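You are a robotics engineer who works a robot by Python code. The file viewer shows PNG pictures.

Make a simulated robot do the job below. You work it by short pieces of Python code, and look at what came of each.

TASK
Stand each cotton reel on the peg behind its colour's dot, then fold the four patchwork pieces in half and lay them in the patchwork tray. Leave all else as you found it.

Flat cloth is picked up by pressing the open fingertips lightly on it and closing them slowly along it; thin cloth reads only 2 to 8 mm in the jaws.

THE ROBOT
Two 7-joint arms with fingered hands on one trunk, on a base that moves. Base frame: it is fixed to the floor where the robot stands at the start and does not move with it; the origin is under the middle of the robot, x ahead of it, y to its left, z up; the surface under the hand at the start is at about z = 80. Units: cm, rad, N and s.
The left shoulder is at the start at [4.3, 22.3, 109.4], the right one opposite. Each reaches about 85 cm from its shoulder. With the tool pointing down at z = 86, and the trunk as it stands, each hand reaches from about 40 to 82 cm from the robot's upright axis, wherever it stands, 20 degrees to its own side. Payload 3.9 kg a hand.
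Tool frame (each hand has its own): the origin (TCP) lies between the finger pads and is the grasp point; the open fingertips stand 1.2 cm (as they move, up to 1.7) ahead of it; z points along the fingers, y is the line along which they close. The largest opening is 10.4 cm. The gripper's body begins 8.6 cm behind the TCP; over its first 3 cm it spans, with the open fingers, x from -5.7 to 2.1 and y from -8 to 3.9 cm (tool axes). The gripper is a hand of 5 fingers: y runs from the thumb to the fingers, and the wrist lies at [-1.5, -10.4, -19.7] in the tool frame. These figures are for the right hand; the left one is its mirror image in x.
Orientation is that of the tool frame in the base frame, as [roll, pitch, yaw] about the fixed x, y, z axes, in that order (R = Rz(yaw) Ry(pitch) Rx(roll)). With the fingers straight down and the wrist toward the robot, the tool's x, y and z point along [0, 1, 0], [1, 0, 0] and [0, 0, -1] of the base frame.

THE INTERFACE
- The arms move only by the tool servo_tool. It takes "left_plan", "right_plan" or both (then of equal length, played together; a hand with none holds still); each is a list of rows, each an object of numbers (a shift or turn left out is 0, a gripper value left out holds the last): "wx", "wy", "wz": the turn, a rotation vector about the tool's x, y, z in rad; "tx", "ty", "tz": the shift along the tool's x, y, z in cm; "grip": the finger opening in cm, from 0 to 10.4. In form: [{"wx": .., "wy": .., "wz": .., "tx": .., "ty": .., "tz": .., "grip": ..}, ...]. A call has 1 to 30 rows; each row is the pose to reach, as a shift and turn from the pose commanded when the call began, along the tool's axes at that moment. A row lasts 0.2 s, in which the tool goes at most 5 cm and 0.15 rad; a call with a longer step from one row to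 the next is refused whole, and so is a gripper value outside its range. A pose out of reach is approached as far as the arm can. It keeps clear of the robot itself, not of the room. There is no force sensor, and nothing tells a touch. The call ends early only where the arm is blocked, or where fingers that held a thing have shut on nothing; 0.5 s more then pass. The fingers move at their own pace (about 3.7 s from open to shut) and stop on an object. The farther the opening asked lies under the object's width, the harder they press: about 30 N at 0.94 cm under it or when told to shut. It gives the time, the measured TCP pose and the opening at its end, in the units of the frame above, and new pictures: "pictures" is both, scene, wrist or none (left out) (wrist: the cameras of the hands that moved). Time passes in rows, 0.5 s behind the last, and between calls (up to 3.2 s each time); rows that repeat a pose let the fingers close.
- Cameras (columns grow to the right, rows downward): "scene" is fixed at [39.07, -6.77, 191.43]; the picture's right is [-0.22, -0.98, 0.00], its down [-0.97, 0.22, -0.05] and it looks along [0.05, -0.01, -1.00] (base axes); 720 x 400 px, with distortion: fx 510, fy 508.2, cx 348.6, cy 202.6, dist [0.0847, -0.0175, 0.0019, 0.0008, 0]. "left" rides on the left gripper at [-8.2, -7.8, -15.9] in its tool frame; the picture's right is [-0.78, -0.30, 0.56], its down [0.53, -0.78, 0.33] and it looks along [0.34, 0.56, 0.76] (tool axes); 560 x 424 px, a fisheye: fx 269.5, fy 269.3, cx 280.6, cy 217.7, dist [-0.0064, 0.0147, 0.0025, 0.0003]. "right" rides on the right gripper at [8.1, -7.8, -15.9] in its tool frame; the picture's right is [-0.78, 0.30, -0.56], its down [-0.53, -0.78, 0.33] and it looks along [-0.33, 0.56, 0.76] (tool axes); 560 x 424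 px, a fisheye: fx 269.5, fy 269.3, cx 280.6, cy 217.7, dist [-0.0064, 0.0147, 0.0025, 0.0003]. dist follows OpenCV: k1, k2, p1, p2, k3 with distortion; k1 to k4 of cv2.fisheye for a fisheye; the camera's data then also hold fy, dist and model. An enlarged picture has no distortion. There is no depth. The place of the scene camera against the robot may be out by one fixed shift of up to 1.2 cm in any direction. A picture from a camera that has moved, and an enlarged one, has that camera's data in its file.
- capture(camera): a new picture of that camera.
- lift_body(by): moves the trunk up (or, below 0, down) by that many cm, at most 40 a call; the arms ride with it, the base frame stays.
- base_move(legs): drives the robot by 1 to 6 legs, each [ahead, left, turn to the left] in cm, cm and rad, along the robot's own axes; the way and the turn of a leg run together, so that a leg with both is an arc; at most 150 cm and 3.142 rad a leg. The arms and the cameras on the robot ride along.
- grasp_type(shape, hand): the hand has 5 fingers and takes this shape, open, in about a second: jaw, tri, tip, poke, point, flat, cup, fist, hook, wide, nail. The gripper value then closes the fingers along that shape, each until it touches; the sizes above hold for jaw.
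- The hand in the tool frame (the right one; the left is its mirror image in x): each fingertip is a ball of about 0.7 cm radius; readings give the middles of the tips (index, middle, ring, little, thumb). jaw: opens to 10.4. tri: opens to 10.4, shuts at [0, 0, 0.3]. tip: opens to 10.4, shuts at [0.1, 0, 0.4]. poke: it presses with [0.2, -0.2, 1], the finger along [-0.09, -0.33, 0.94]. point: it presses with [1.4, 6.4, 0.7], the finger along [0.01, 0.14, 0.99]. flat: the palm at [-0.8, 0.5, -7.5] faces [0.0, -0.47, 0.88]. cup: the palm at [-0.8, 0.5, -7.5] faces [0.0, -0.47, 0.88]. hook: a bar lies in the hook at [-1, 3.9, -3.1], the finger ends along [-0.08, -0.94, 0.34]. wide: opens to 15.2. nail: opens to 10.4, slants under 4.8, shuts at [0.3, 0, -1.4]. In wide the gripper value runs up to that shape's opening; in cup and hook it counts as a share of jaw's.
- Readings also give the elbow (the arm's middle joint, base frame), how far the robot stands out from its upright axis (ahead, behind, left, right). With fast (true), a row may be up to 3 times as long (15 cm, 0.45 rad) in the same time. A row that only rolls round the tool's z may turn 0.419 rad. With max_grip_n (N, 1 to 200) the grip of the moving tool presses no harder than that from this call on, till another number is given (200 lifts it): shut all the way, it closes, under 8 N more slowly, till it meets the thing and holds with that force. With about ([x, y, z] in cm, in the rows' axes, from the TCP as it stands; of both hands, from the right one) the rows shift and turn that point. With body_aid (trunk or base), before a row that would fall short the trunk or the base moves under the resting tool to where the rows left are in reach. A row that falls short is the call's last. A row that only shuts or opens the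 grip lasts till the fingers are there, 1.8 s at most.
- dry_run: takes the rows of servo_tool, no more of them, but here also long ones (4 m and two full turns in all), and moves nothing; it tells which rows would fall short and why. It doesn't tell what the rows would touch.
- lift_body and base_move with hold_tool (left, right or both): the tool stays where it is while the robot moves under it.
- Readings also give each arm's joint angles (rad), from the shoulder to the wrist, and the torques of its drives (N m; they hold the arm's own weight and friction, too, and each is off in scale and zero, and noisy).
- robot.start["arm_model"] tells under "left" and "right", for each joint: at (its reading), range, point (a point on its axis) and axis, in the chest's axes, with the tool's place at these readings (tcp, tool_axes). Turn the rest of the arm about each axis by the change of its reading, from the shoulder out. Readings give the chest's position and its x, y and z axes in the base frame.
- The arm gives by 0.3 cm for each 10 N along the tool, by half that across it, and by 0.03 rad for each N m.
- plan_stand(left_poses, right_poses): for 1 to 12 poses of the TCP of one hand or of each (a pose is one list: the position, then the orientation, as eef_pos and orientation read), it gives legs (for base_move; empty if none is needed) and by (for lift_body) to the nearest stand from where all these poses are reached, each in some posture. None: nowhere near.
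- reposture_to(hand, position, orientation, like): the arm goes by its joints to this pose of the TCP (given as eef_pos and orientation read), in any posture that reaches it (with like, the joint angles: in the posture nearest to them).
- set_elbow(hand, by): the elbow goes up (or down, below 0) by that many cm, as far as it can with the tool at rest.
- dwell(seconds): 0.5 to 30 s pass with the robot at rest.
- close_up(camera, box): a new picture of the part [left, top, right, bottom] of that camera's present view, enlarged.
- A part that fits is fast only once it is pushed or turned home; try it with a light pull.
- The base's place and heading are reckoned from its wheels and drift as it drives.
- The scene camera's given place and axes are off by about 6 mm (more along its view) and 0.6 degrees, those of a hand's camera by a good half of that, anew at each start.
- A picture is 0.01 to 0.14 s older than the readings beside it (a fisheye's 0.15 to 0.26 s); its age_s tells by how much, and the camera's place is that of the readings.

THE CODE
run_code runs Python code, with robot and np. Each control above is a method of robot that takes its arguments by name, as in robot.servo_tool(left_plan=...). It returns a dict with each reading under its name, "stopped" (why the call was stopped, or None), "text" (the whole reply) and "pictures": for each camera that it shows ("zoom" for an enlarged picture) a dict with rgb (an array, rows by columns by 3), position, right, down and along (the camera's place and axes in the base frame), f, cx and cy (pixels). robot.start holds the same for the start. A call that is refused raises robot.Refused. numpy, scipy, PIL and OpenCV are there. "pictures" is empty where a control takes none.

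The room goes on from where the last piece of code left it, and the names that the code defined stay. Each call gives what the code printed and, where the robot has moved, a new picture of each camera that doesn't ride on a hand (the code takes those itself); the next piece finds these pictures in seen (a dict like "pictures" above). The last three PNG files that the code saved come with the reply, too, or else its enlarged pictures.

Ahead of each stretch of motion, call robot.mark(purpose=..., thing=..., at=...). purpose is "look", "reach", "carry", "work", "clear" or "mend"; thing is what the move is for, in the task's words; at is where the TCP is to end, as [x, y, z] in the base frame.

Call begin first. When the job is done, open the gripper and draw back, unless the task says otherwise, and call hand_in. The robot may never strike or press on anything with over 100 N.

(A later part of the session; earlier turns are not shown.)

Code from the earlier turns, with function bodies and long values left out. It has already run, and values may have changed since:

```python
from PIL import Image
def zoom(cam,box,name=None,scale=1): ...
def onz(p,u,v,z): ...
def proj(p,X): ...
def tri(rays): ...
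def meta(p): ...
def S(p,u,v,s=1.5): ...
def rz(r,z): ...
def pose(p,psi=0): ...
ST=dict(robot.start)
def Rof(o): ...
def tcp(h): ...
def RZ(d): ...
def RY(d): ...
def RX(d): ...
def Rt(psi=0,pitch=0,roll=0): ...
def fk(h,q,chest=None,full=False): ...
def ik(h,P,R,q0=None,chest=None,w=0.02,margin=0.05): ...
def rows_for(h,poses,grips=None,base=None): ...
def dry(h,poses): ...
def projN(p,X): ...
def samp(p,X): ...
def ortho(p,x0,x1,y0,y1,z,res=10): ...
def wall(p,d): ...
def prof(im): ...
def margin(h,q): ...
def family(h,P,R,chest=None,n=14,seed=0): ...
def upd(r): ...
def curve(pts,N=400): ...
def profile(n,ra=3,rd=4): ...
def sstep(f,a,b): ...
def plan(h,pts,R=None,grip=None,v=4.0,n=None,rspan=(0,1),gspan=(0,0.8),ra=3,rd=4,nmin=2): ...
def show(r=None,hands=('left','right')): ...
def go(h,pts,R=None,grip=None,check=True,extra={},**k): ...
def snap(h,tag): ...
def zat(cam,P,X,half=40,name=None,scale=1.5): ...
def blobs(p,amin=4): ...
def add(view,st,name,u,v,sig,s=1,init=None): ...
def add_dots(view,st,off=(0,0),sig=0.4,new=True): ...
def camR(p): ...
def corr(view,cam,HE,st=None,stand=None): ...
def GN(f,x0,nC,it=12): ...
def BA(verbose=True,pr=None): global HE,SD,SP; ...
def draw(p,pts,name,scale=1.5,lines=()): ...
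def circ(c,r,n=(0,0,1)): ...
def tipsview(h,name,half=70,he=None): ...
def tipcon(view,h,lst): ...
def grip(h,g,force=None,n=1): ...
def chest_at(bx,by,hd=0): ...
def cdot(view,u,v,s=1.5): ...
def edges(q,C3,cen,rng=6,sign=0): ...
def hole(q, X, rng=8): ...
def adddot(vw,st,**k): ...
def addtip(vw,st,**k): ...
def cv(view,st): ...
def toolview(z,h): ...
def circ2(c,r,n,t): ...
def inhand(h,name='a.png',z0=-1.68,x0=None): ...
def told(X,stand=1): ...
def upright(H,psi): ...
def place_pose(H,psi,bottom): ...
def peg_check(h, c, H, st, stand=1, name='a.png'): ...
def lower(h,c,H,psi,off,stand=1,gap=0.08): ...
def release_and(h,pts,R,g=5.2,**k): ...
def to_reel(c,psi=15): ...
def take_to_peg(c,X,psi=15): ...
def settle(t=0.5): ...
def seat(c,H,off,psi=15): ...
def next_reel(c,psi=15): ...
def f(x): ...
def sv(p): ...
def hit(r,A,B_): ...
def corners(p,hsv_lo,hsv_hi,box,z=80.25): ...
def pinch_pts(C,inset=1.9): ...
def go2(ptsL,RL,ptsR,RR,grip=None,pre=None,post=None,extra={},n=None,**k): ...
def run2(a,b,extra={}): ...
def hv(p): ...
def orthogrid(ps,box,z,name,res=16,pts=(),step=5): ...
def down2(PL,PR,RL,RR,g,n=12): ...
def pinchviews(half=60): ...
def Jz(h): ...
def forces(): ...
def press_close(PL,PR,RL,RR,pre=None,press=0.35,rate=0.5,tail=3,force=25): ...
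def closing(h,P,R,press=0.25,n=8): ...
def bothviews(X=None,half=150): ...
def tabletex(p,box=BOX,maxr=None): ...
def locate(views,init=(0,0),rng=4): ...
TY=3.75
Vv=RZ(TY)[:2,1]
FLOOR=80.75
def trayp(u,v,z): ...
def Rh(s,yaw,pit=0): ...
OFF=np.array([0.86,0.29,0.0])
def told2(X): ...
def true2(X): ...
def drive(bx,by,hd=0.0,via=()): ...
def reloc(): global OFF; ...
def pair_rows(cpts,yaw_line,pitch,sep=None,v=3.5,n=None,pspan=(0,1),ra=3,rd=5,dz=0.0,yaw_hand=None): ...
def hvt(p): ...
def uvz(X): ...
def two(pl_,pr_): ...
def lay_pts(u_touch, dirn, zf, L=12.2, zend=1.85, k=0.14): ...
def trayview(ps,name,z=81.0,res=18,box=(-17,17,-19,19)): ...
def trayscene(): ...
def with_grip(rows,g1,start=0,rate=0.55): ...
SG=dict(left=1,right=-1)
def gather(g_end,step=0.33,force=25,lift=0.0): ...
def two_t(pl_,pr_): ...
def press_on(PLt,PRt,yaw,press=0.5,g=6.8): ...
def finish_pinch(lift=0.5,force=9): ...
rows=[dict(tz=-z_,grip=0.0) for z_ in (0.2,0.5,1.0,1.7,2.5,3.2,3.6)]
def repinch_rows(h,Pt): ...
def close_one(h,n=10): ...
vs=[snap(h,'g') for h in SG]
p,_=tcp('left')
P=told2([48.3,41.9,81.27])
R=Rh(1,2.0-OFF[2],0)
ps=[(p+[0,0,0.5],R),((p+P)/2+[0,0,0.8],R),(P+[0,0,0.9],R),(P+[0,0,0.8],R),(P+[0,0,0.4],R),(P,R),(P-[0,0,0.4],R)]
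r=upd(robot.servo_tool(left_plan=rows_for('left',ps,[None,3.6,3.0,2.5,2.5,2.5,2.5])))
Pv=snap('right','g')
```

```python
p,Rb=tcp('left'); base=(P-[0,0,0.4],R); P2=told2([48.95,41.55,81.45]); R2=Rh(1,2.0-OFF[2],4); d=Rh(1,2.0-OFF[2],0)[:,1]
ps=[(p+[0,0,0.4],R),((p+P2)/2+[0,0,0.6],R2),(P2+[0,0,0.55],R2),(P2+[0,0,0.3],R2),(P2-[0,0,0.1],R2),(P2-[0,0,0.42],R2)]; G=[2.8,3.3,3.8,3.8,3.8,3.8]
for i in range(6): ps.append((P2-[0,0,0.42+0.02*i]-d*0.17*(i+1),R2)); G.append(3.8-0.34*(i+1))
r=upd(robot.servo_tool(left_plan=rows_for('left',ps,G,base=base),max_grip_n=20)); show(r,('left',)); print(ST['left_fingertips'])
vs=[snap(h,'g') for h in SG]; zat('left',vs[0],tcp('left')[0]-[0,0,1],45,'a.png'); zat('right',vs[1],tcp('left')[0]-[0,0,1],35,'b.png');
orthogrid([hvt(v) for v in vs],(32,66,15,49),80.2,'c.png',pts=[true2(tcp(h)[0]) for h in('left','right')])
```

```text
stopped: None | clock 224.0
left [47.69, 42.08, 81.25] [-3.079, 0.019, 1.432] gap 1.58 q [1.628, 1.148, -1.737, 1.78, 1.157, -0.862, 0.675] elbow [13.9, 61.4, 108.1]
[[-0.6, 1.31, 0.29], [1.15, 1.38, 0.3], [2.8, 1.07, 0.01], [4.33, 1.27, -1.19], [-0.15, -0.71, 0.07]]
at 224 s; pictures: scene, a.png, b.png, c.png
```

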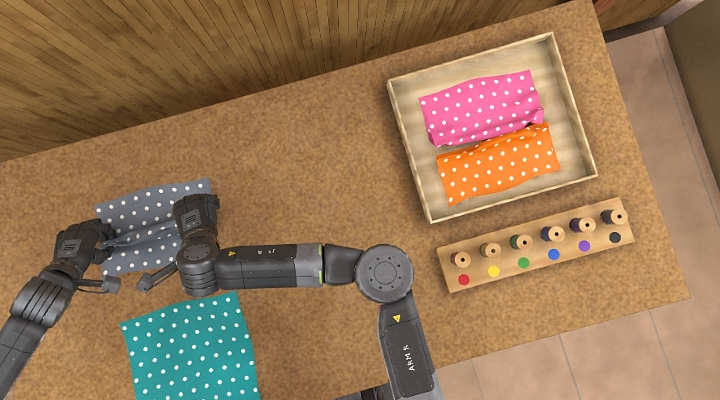

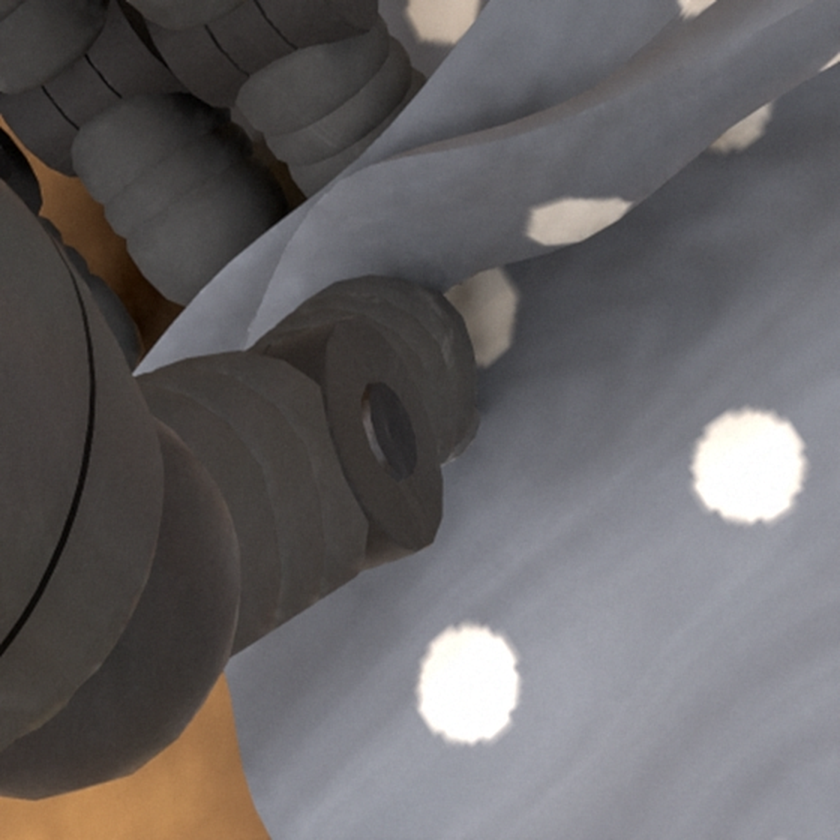

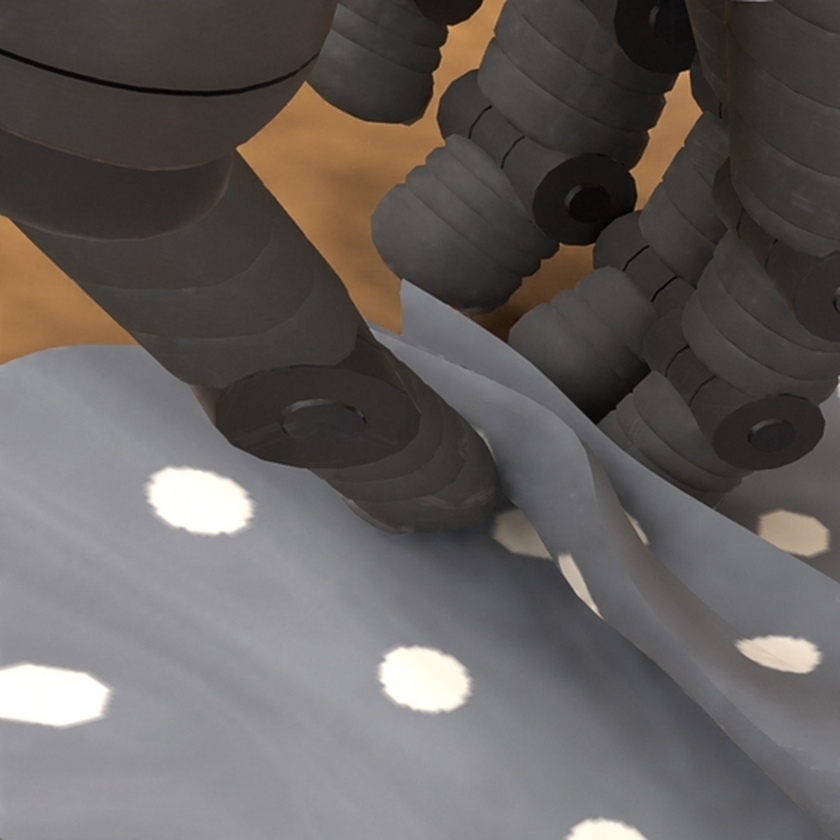

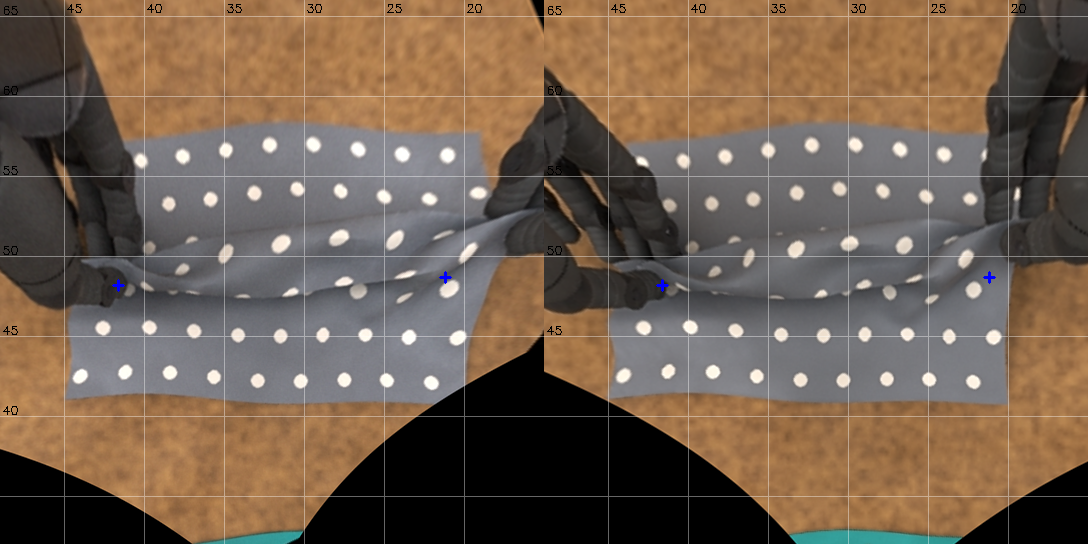

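```python
rows=[dict(tz=-0.4*min(1,(i+1)/2)-0.002*i,grip=0.0) for i in range(6)]
r=upd(robot.servo_tool(left_plan=rows,max_grip_n=9)); show(r,('left',)); print(ST['left_fingertips'])
robot.mark(purpose='work',thing='grey patchwork piece',at=[48.3,21.7,97.5])
if not r['stopped']:
    c0=true2((tcp('left')[0]+tcp('right')[0])/2)
    r=run2(*pair_rows([np.r_[c0[:2],97.5]],1.8,0,v=2.0,ra=5,rd=3)); print(ST['left_fingertips'],ST['right_fingertips'])
pinchviews(); bothviews()
```

```text
stopped: None | clock 226.2
left [47.55, 42.11, 81.36] [-3.072, 0.019, 1.432] gap 0.78 q [1.632, 1.148, -1.735, 1.782, 1.164, -0.874, 0.672] elbow [13.9, 61.4, 108.2]
[[-0.66, 1.04, 0.38], [1.06, 0.9, 0.31], [2.79, 0.59, 0.04], [4.29, 0.77, -1.2], [-0.07, -0.61, 0.06]]
stopped: None | clock 228.9
left [47.46, 42.1, 97.49] [3.14, -0.007, 1.429] gap 0.4 q [1.904, 1.183, -1.58, 1.845, 1.353, -1.182, 0.578] elbow [12.6, 61.9, 112.3]
right [48.26, 21.69, 97.49] [3.142, -0.002, 1.782] gap 0.65 q [1.761, 0.019, -1.405, 1.407, 1.025, -1.48, 1.15] elbow [30.8, -11.1, 112.0]
[[-0.66, 1.04, 0.38], [1.09, 0.85, 0.37], [2.89, 0.38, 0.07], [4.24, 0.59, -1.22], [-0.11, -0.62, 0.24]] [[0.63, 1.1, 0.36], [-1.2, 0.92, 0.44], [-2.72, 0.66, 0.13], [-4.25, 0.82, -1.17], [0.18, -0.44, 0.06]]
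at 230 s; pictures: scene, a.png, b.png, c.png
```

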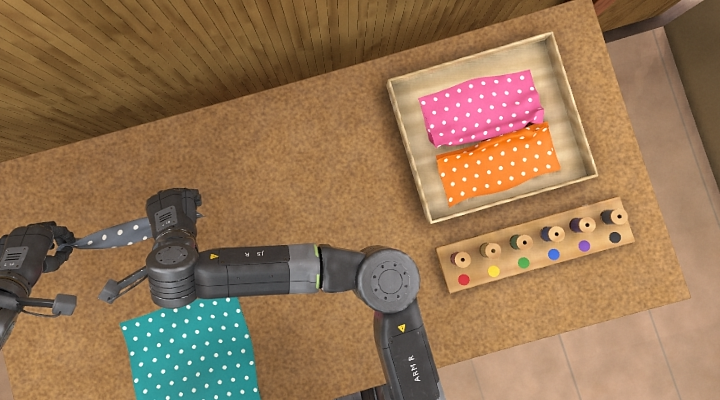

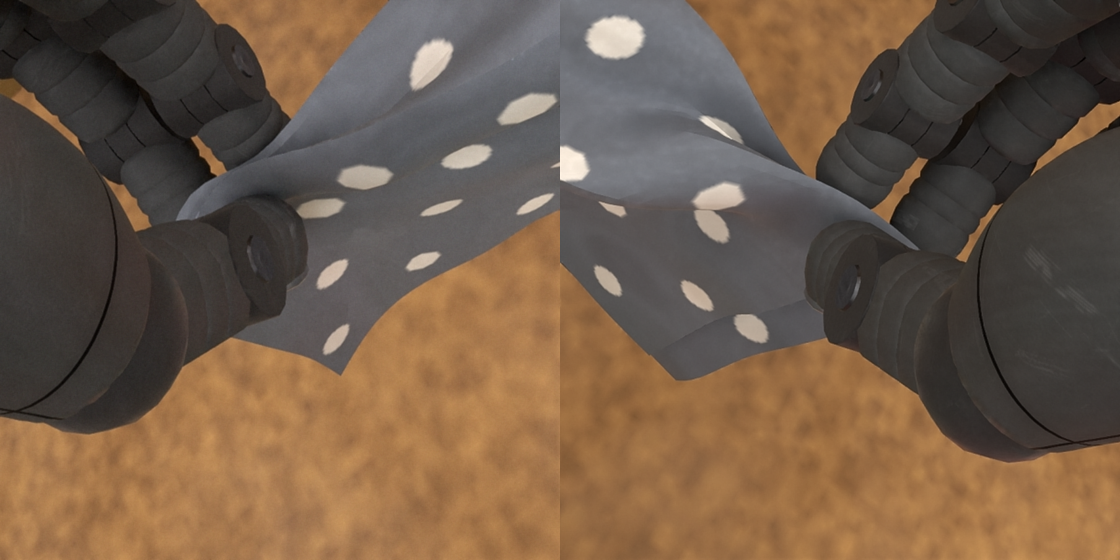

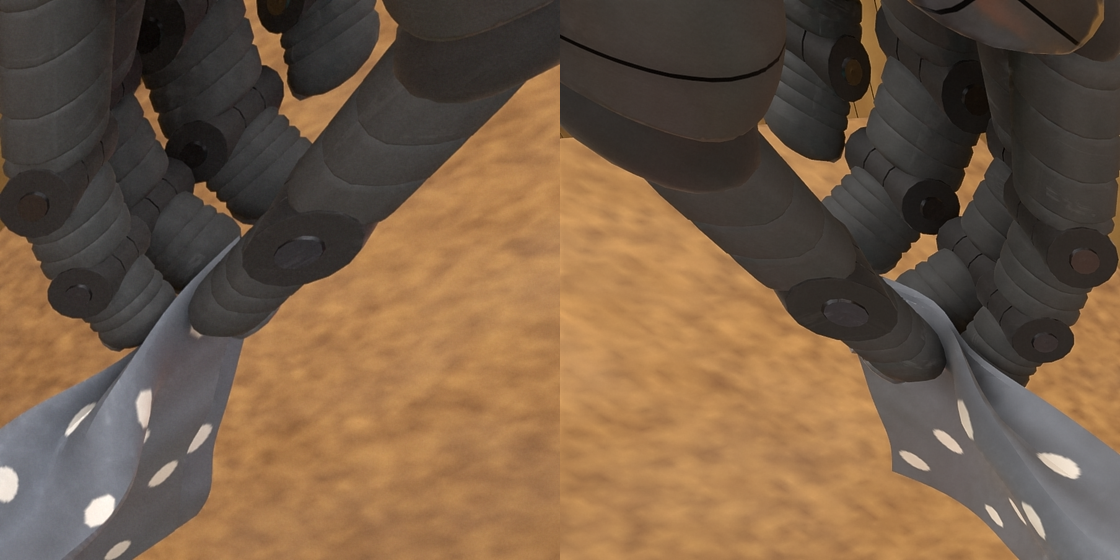

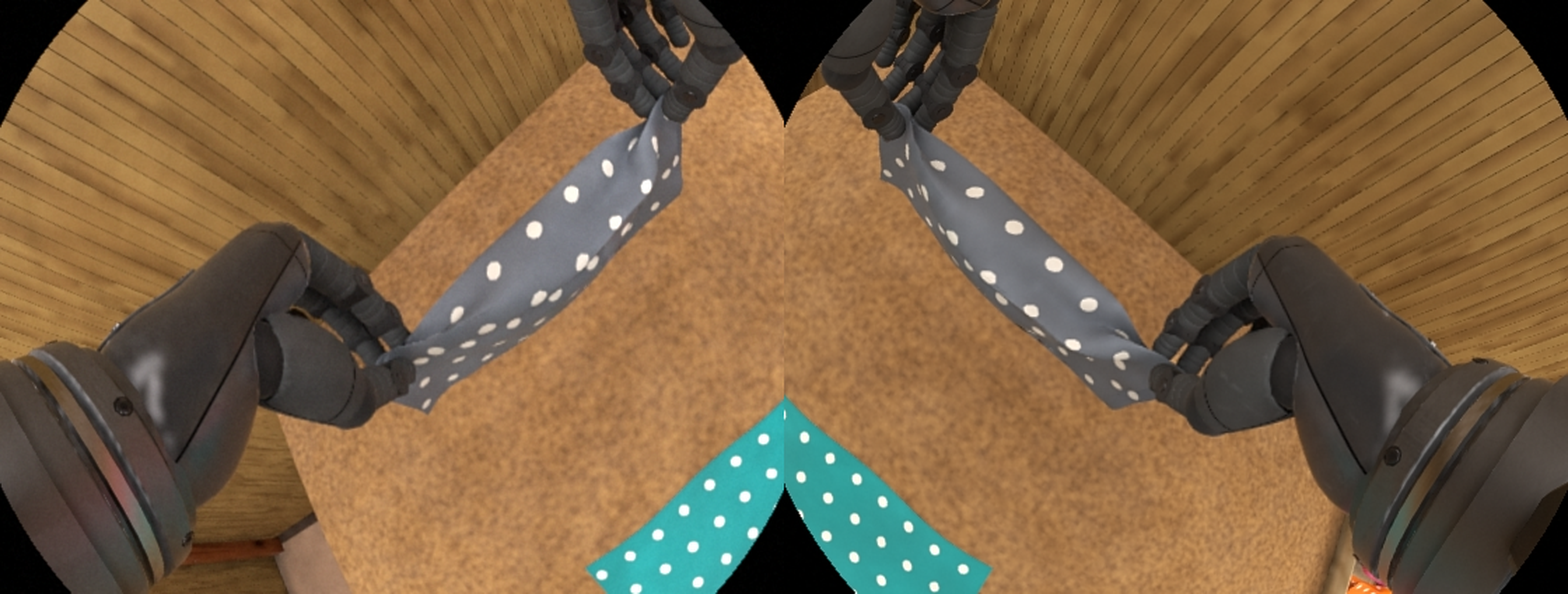

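```python
print('NL',two_t((427,413),(881,177)),'NR',two_t((681,190),(1093,393)),two_t((681,190),(1116,409)))
robot.mark(purpose='carry',thing='grey patchwork piece',at=[float(x) for x in trayp(4.6,-10.2,83.4)])
r=drive(-5,-35); vs=reloc(); print(ST['left_fingertips'],ST['right_fingertips'])
zoom('scene',[250,100,450,240],'a.png',1.5);
```

```text
NL (array([ 0.14, 13.71, -9.06]), [0.04, 0.04]) NR (array([-1.6 , -8.51, -4.48]), [0.08, 0.08]) (array([  0.76, -11.99, -10.33]), [0.08, 0.08])
legs [[1.4979217240982245, -44.826784040089976, 0.0]]
stopped: None | clock 232.9
left [48.55, -4.19, 97.5] [3.14, -0.007, 1.429] gap 0.4 q [1.904, 1.183, -1.58, 1.845, 1.353, -1.182, 0.579] elbow [13.7, 15.7, 112.3]
right [49.39, -24.61, 97.51] [3.142, -0.002, 1.782] gap 0.65 q [1.759, 0.021, -1.405, 1.407, 1.025, -1.48, 1.15] elbow [31.9, -57.4, 112.0]
[-4.67, -35.85, -0.006] [-4.38, -35.87, 109.62]
stand offset [ 0.42  0.97 -0.02] ncc 0.59 n 26972
[[-0.66, 1.04, 0.38], [1.09, 0.85, 0.37], [2.89, 0.38, 0.07], [4.24, 0.59, -1.22], [-0.11, -0.62, 0.24]] [[0.63, 1.1, 0.36], [-1.2, 0.92, 0.44], [-2.72, 0.66, 0.13], [-4.25, 0.82, -1.17], [0.18, -0.44, 0.06]]
at 233 s; pictures: scene, c.png, a.png
```

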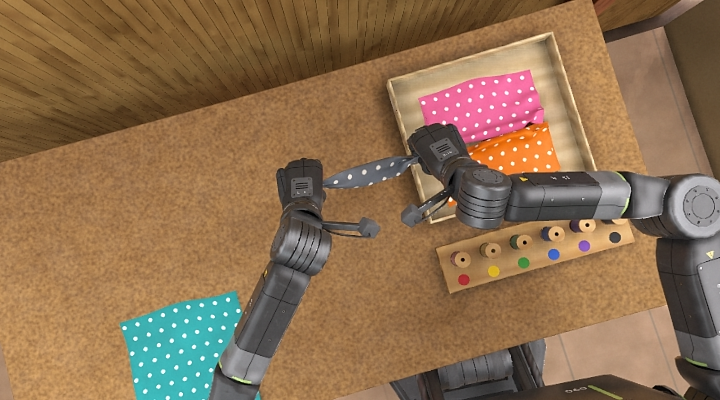

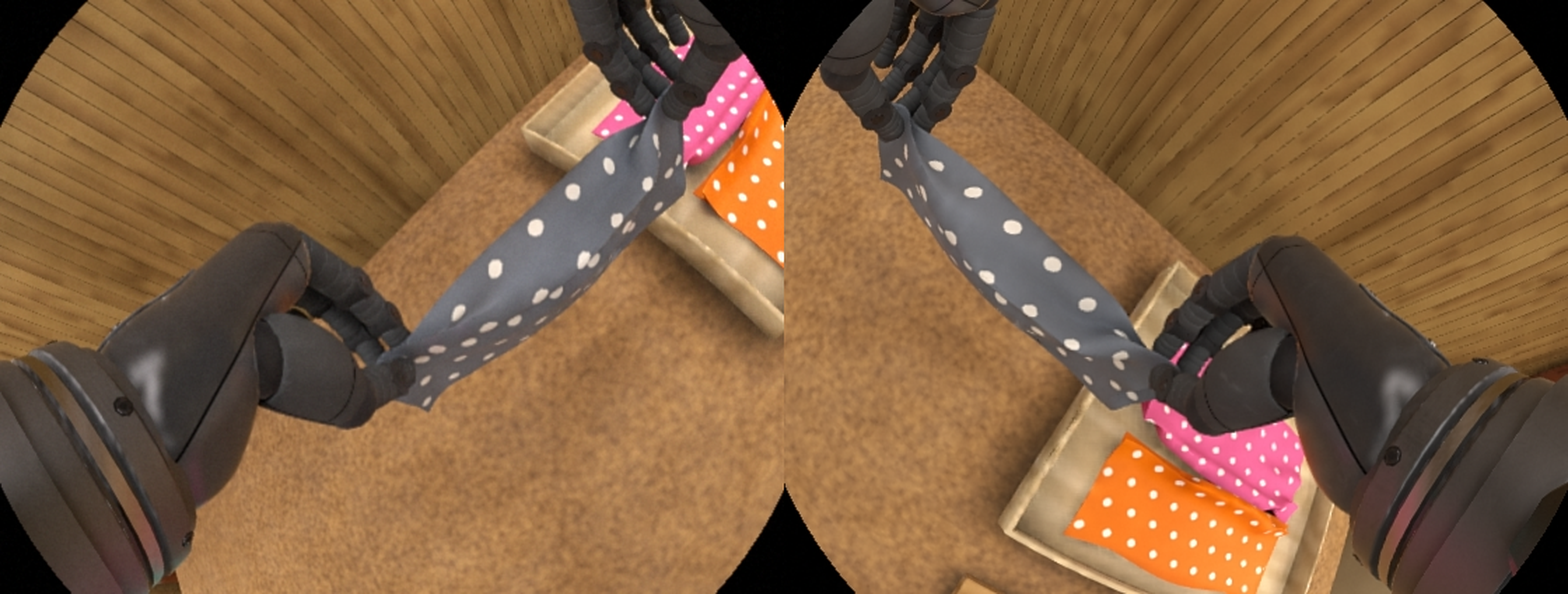

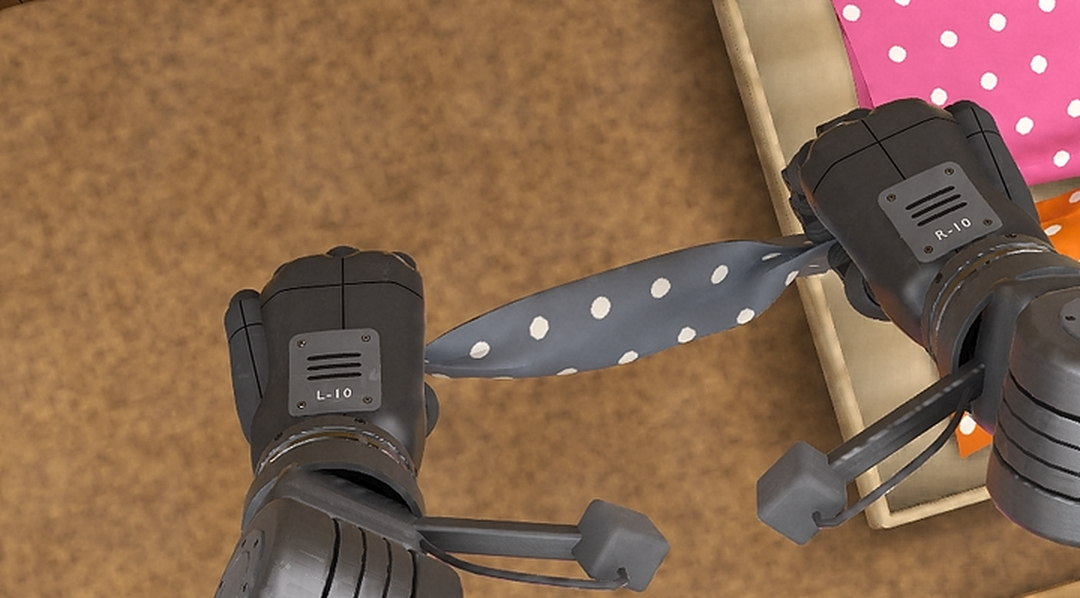

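```python
dv=np.r_[-0.6*Vv,0]
r=run2(*pair_rows([trayp(9,6,98),trayp(11.8,-0.6,97),trayp(12.5,-0.6,93.8),trayp(14.9,-0.6,92.3)],TY,-8,pspan=(0.6,1),rd=6))
print(ST['left_fingertips'],ST['right_fingertips']); bothviews()
if r and not r['stopped']:
    pts=[p+dv for p in lay_pts(13.3,-1,FLOOR+0.1,L=9.4,zend=3.0)]; pts[-1]=trayp(4.6,-0.6,83.8); print([uvz(p) for p in pts])
    r=run2(*pair_rows(pts,TY,-20,v=1.2,ra=2,rd=4))
    print(ST['left_fingertips'],ST['right_fingertips']); pinchviews(); trayview([trayscene()],'c.png',res=24)
```

```text
stopped: None | clock 237.3
left [68.29, -31.67, 92.26] [3.004, -0.028, 1.465] gap 0.38 q [1.74, 0.201, -1.632, 0.97, 1.066, -0.988, 0.84] elbow [32.1, -9.51, 110.9]
right [69.62, -52.11, 92.24] [3.005, 0.021, 1.807] gap 0.65 q [1.593, 0.4, -1.304, 0.963, 1.096, -0.967, 0.353] elbow [29.9, -69.6, 106.9]
[[-0.66, 1.04, 0.38], [1.09, 0.85, 0.37], [2.89, 0.38, 0.07], [4.24, 0.59, -1.22], [-0.07, -0.51, 0.26]] [[0.63, 1.1, 0.36], [-1.2, 0.92, 0.44], [-2.72, 0.66, 0.13], [-4.25, 0.82, -1.17], [0.18, -0.44, 0.06]]
[array([13.3 , -0.6 , 90.51]), array([11.06, -0.6 , 89.76]), array([ 9.2 , -0.6 , 88.48]), array([ 7.63, -0.6 , 87.06]), array([ 6.2, -0.6, 85.5]), array([ 4.6, -0.6, 83.8])]
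stopped: None | clock 240.5
left [58.0, -32.35, 83.84] [2.802, -0.061, 1.472] gap 0.32 q [1.611, 0.408, -1.785, 1.634, 0.45, -1.126, 1.501] elbow [30.4, -2.8, 106.5]
right [59.35, -52.85, 83.8] [2.799, 0.057, 1.802] gap 0.65 q [1.319, 0.75, -1.374, 1.674, 0.503, -0.855, 0.953] elbow [22.8, -79.5, 100.5]
[[-0.66, 1.04, 0.38], [1.09, 0.85, 0.37], [2.89, 0.38, 0.07], [4.24, 0.59, -1.22], [-0.07, -0.51, 0.26]] [[0.53, 1.25, 0.39], [-1.2, 0.92, 0.44], [-2.72, 0.66, 0.13], [-4.25, 0.82, -1.17], [0.18, -0.44, 0.06]]
at 240 s; pictures: scene, a.png, b.png, c.png
```

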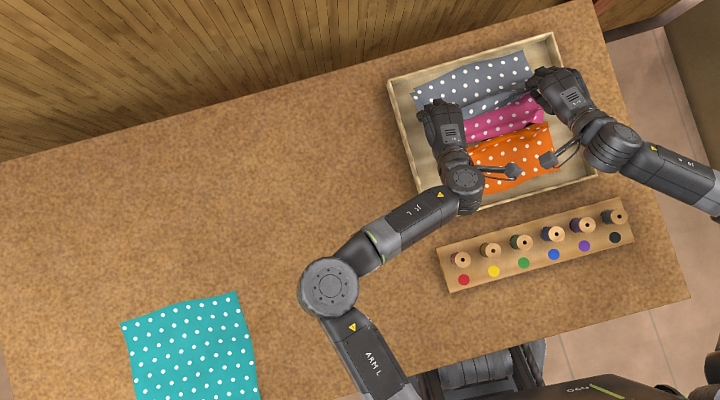

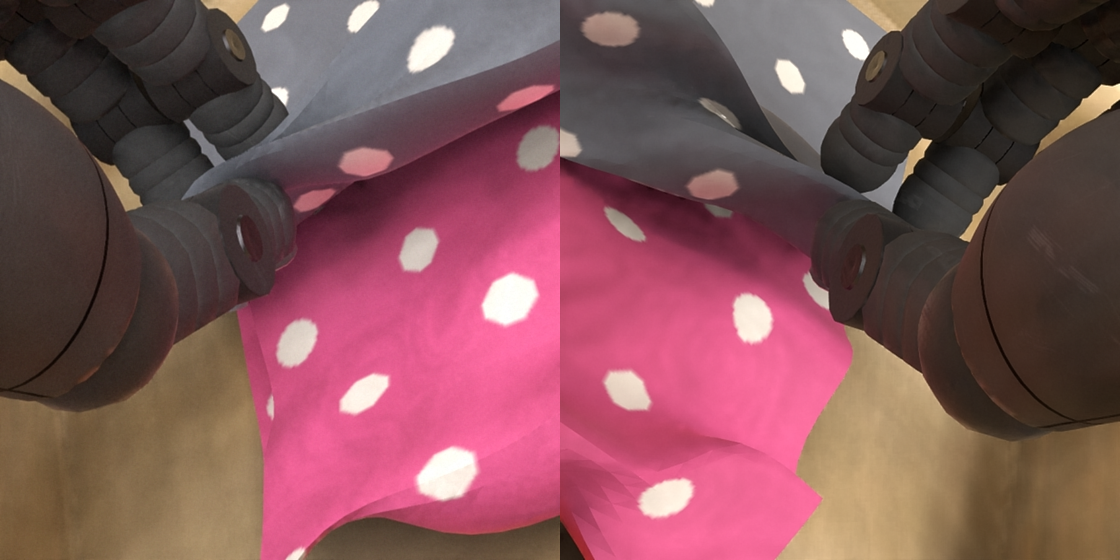

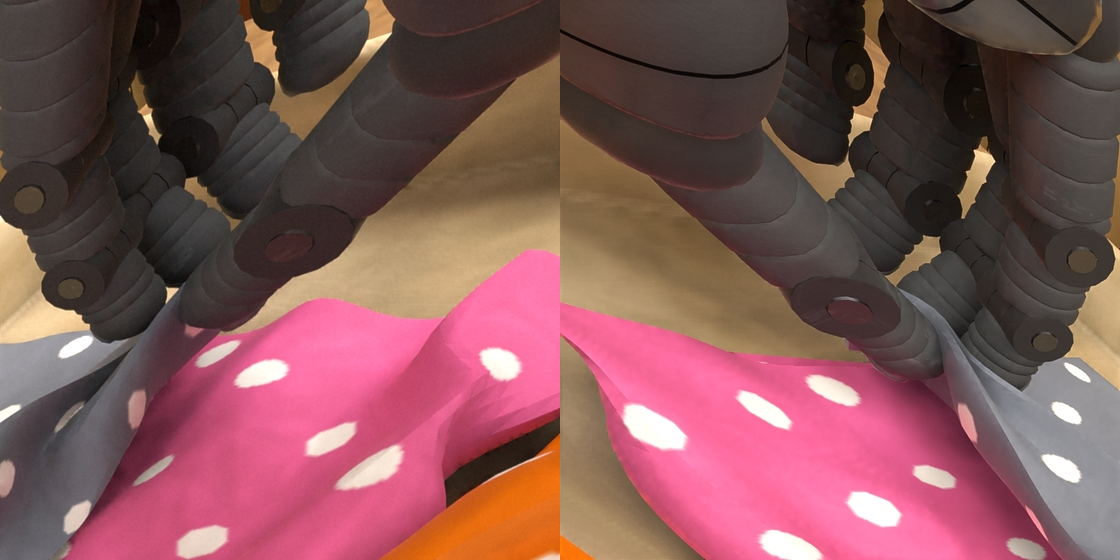

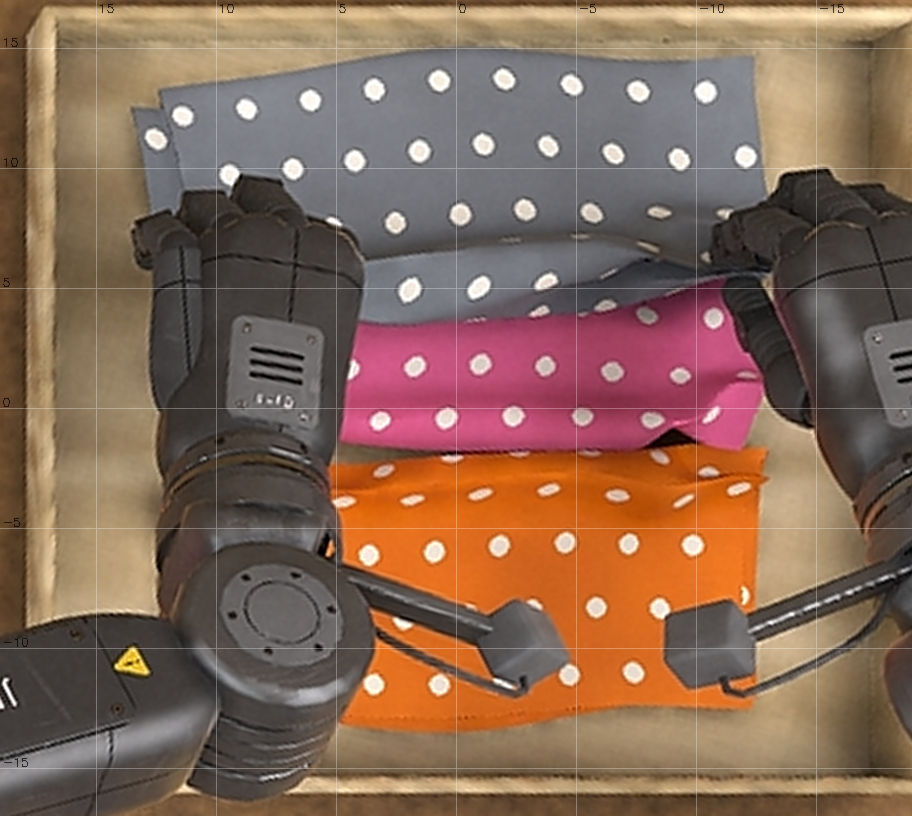

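```python
import inspect
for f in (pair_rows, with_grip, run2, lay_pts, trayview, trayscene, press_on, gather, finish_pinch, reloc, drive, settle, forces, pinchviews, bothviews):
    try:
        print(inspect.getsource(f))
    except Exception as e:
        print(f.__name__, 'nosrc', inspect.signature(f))
print(tcp('left'), tcp('right'))
print(uvz(true2(tcp('left'))), uvz(true2(tcp('right'))))
trayview([trayscene()],'c.png',res=24)
```

```text
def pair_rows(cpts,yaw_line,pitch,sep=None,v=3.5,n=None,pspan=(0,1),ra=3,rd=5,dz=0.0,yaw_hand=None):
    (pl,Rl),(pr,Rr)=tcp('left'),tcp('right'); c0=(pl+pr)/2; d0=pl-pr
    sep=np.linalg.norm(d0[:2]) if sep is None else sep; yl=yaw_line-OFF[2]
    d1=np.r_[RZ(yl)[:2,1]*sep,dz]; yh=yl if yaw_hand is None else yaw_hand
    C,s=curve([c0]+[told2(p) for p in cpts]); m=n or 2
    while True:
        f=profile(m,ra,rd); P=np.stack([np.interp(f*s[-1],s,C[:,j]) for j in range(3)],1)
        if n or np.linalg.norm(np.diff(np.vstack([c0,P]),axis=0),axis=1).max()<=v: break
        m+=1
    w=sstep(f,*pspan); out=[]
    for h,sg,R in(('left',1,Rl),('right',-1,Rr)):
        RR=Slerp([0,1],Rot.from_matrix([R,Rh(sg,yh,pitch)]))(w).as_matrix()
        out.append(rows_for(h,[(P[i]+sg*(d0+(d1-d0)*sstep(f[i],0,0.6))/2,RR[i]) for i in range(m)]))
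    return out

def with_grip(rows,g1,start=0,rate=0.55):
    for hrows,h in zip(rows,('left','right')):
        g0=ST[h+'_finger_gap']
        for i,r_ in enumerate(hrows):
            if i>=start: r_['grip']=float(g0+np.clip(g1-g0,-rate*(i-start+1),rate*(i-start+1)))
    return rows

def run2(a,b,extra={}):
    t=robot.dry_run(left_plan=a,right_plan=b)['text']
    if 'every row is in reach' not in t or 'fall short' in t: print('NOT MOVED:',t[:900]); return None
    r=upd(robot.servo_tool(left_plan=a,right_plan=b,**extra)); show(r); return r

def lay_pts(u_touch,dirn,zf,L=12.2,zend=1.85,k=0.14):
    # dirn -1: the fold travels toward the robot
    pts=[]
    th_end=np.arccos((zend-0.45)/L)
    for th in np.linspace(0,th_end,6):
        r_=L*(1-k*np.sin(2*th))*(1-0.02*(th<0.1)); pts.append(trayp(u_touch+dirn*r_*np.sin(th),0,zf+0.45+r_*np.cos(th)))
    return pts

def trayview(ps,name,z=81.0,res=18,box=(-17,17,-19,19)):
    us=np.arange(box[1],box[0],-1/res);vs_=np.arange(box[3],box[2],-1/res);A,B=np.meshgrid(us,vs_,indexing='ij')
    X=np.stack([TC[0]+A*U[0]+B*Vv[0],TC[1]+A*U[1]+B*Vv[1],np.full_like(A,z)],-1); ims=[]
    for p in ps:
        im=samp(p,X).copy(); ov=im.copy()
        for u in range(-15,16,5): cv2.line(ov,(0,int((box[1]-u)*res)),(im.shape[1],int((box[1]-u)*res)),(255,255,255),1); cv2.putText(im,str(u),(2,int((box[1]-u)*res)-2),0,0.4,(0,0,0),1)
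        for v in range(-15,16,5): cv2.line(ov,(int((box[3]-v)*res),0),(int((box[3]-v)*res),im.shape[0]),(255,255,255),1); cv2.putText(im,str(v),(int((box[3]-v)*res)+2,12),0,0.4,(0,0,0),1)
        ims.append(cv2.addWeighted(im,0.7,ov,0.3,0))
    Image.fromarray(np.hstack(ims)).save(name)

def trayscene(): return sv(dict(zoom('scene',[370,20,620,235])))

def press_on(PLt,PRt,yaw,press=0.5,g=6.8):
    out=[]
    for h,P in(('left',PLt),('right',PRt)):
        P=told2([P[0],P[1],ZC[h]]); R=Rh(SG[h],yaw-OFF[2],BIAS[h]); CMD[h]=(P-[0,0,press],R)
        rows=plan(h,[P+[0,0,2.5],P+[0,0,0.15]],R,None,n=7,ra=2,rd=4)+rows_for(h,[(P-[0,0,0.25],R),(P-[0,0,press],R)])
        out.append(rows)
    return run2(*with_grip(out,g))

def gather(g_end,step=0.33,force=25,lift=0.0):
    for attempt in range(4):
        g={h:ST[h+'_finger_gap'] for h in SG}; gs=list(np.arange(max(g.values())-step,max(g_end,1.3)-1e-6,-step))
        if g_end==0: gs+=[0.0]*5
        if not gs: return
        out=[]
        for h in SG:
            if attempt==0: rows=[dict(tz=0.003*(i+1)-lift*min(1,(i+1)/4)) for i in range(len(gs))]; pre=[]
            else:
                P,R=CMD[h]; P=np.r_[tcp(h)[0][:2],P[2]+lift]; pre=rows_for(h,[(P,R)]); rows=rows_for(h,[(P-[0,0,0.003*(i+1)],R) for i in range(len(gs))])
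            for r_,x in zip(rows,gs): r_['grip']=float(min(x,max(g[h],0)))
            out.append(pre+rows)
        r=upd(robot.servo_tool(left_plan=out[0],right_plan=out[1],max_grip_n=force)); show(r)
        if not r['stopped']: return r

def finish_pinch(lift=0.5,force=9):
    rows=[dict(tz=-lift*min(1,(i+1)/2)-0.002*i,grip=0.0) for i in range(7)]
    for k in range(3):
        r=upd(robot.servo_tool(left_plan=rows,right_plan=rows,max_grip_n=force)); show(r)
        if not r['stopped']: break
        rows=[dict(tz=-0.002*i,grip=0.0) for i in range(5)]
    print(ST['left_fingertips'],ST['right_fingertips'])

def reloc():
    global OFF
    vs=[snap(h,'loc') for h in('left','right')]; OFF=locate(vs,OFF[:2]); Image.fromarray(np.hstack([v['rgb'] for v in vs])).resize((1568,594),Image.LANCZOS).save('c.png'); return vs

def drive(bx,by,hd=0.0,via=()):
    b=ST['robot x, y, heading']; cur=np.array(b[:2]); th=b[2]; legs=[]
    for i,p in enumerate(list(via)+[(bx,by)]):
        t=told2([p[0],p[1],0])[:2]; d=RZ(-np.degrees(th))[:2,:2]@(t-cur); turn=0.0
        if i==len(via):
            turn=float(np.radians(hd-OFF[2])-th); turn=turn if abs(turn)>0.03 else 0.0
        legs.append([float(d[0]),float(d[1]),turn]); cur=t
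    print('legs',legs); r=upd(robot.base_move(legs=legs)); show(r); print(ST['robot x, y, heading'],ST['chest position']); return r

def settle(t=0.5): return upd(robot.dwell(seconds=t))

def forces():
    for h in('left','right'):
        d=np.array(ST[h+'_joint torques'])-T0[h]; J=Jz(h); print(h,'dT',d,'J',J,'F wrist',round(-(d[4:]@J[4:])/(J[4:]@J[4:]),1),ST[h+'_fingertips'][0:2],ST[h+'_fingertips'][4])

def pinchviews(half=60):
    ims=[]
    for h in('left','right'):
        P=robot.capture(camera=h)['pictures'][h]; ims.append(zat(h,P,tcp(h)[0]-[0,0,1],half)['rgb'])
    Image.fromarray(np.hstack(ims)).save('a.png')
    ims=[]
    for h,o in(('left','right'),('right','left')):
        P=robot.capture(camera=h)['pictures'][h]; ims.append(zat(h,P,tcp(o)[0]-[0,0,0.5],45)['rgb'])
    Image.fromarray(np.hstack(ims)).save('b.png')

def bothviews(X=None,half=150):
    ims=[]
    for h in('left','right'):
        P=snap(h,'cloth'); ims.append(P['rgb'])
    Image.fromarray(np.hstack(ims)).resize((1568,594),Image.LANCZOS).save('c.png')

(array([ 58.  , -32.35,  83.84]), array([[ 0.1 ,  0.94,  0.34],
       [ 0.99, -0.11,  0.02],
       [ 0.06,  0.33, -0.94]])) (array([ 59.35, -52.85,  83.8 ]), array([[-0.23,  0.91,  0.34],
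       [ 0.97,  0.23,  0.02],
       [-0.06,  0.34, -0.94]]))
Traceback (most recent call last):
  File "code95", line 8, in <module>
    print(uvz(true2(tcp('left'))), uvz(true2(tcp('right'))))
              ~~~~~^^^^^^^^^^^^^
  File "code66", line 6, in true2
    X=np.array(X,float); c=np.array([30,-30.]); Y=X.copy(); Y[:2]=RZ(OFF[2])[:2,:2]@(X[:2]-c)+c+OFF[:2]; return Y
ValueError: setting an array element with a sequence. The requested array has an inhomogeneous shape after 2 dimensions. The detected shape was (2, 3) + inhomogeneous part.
at 240 s; pictures: none, as the robot has not moved
```

```python
print(uvz(true2(tcp('left')[0])), uvz(true2(tcp('right')[0])))
bothviews(); Image.open('c.png').save('b.png')
trayview([trayscene()],'c.png',res=24)
```

```text
[ 4.59  9.67 83.84] [  4.59 -10.88  83.8 ]
at 240 s; pictures: b.png, c.png
```

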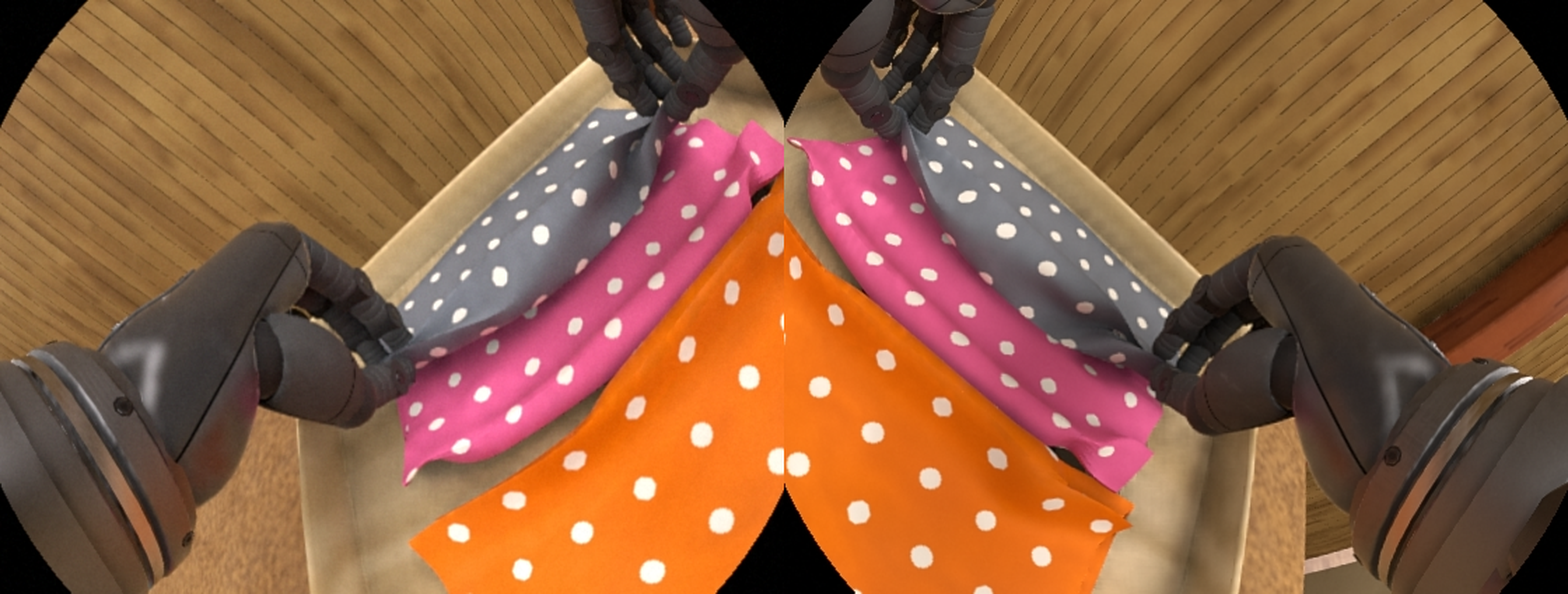

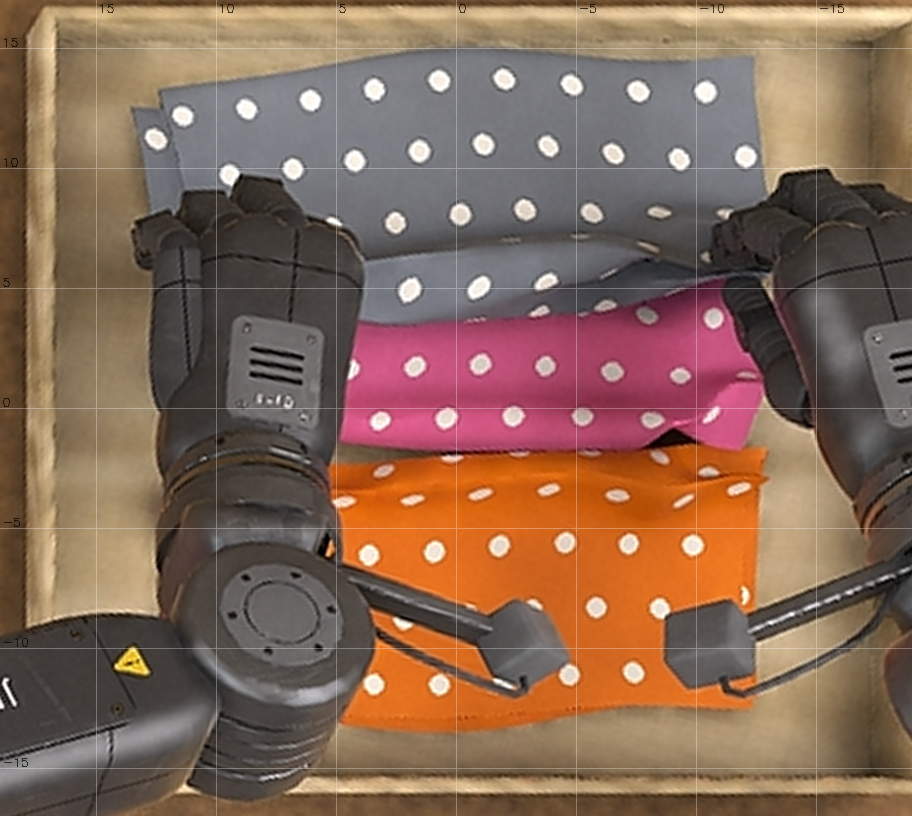

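```python
robot.mark(purpose='work',thing='grey patchwork piece',at=[float(x) for x in told2(trayp(3.2,-0.6,83.8))])
a,b=pair_rows([trayp(3.2,-0.6,83.8)],TY,-20,n=4,ra=1,rd=2)
run2(a,b)
bothviews(); Image.open('c.png').save('b.png')
trayview([trayscene()],'c.png',res=24)
```

```text
stopped: None | clock 241.6
left [56.6, -32.48, 83.74] [2.794, -0.059, 1.472] gap 0.32 q [1.614, 0.417, -1.805, 1.691, 0.426, -1.161, 1.543] elbow [30.3, -2.5, 106.7]
right [57.96, -52.92, 83.82] [2.79, 0.061, 1.802] gap 0.65 q [1.299, 0.778, -1.367, 1.737, 0.468, -0.878, 0.983] elbow [22.0, -80.2, 100.4]
at 242 s; pictures: scene, b.png, c.png
```

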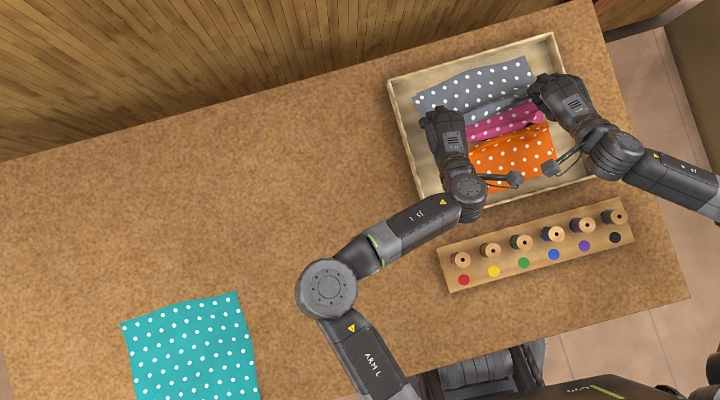

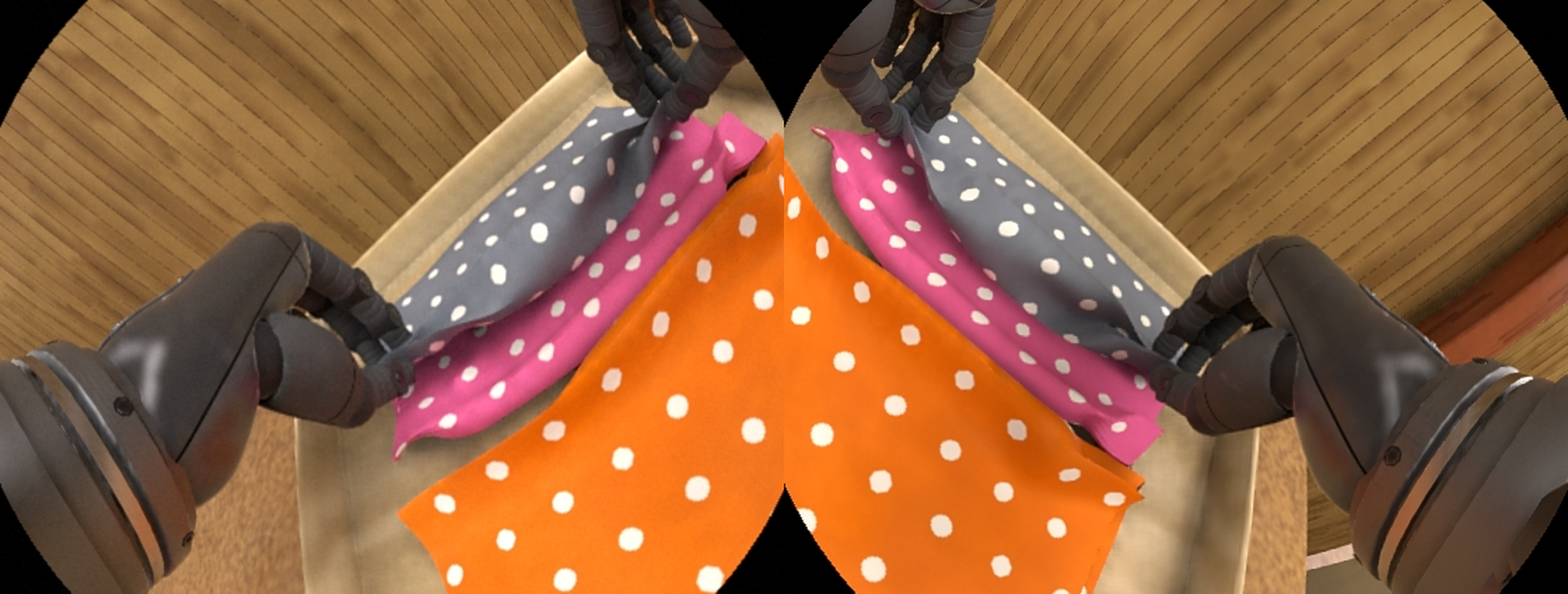

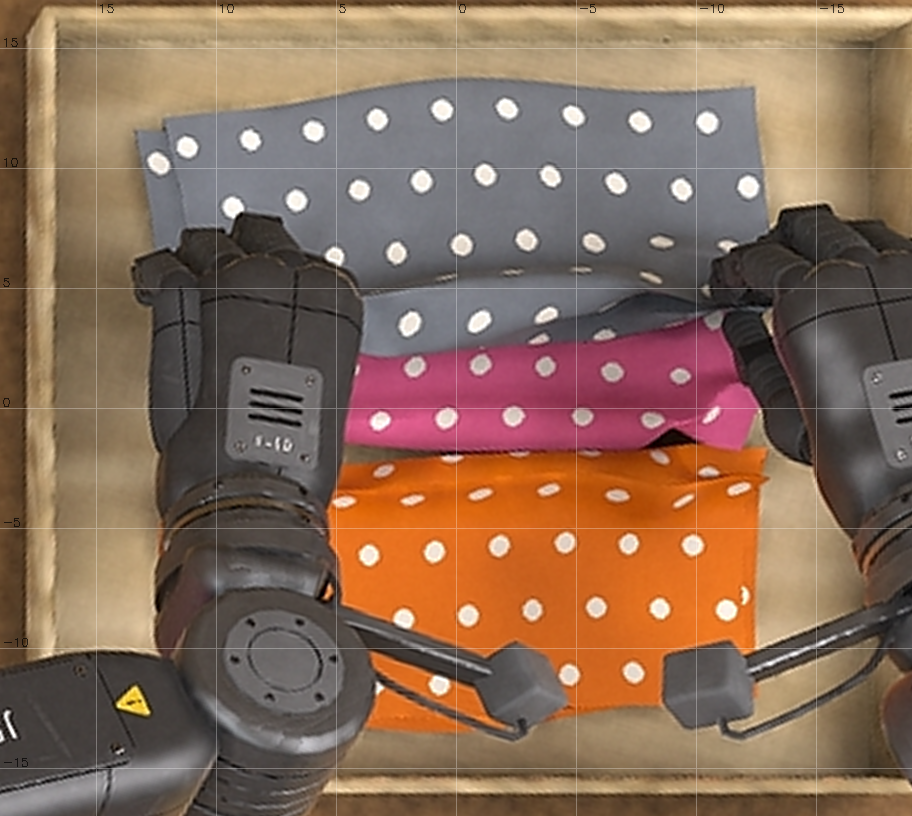

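```python
robot.mark(purpose='clear',thing='grey patchwork piece',at=[float(x) for x in told2(trayp(0.2,-0.6,83.9))])
run2(*with_grip(pair_rows([trayp(2.9,-0.6,84.0),trayp(0.2,-0.6,83.9)],TY,+15,n=11,ra=5,rd=2,pspan=(0,0.9)),2.8,rate=0.6))
bothviews(); Image.open('c.png').save('b.png')
trayview([trayscene()],'c.png',res=24)
```

```text
stopped: None | clock 244.1
left [53.7, -32.64, 83.93] [-2.886, 0.051, 1.467] gap 2.66 q [1.677, 0.346, -1.667, 1.358, 1.283, -1.204, 0.998] elbow [31.2, -4.8, 108.7]
right [55.02, -53.11, 83.92] [-2.881, -0.045, 1.801] gap 2.64 q [1.517, 0.604, -1.398, 1.37, 1.26, -1.258, 0.541] elbow [26.8, -75.6, 104.7]
at 244 s; pictures: scene, b.png, c.png
```

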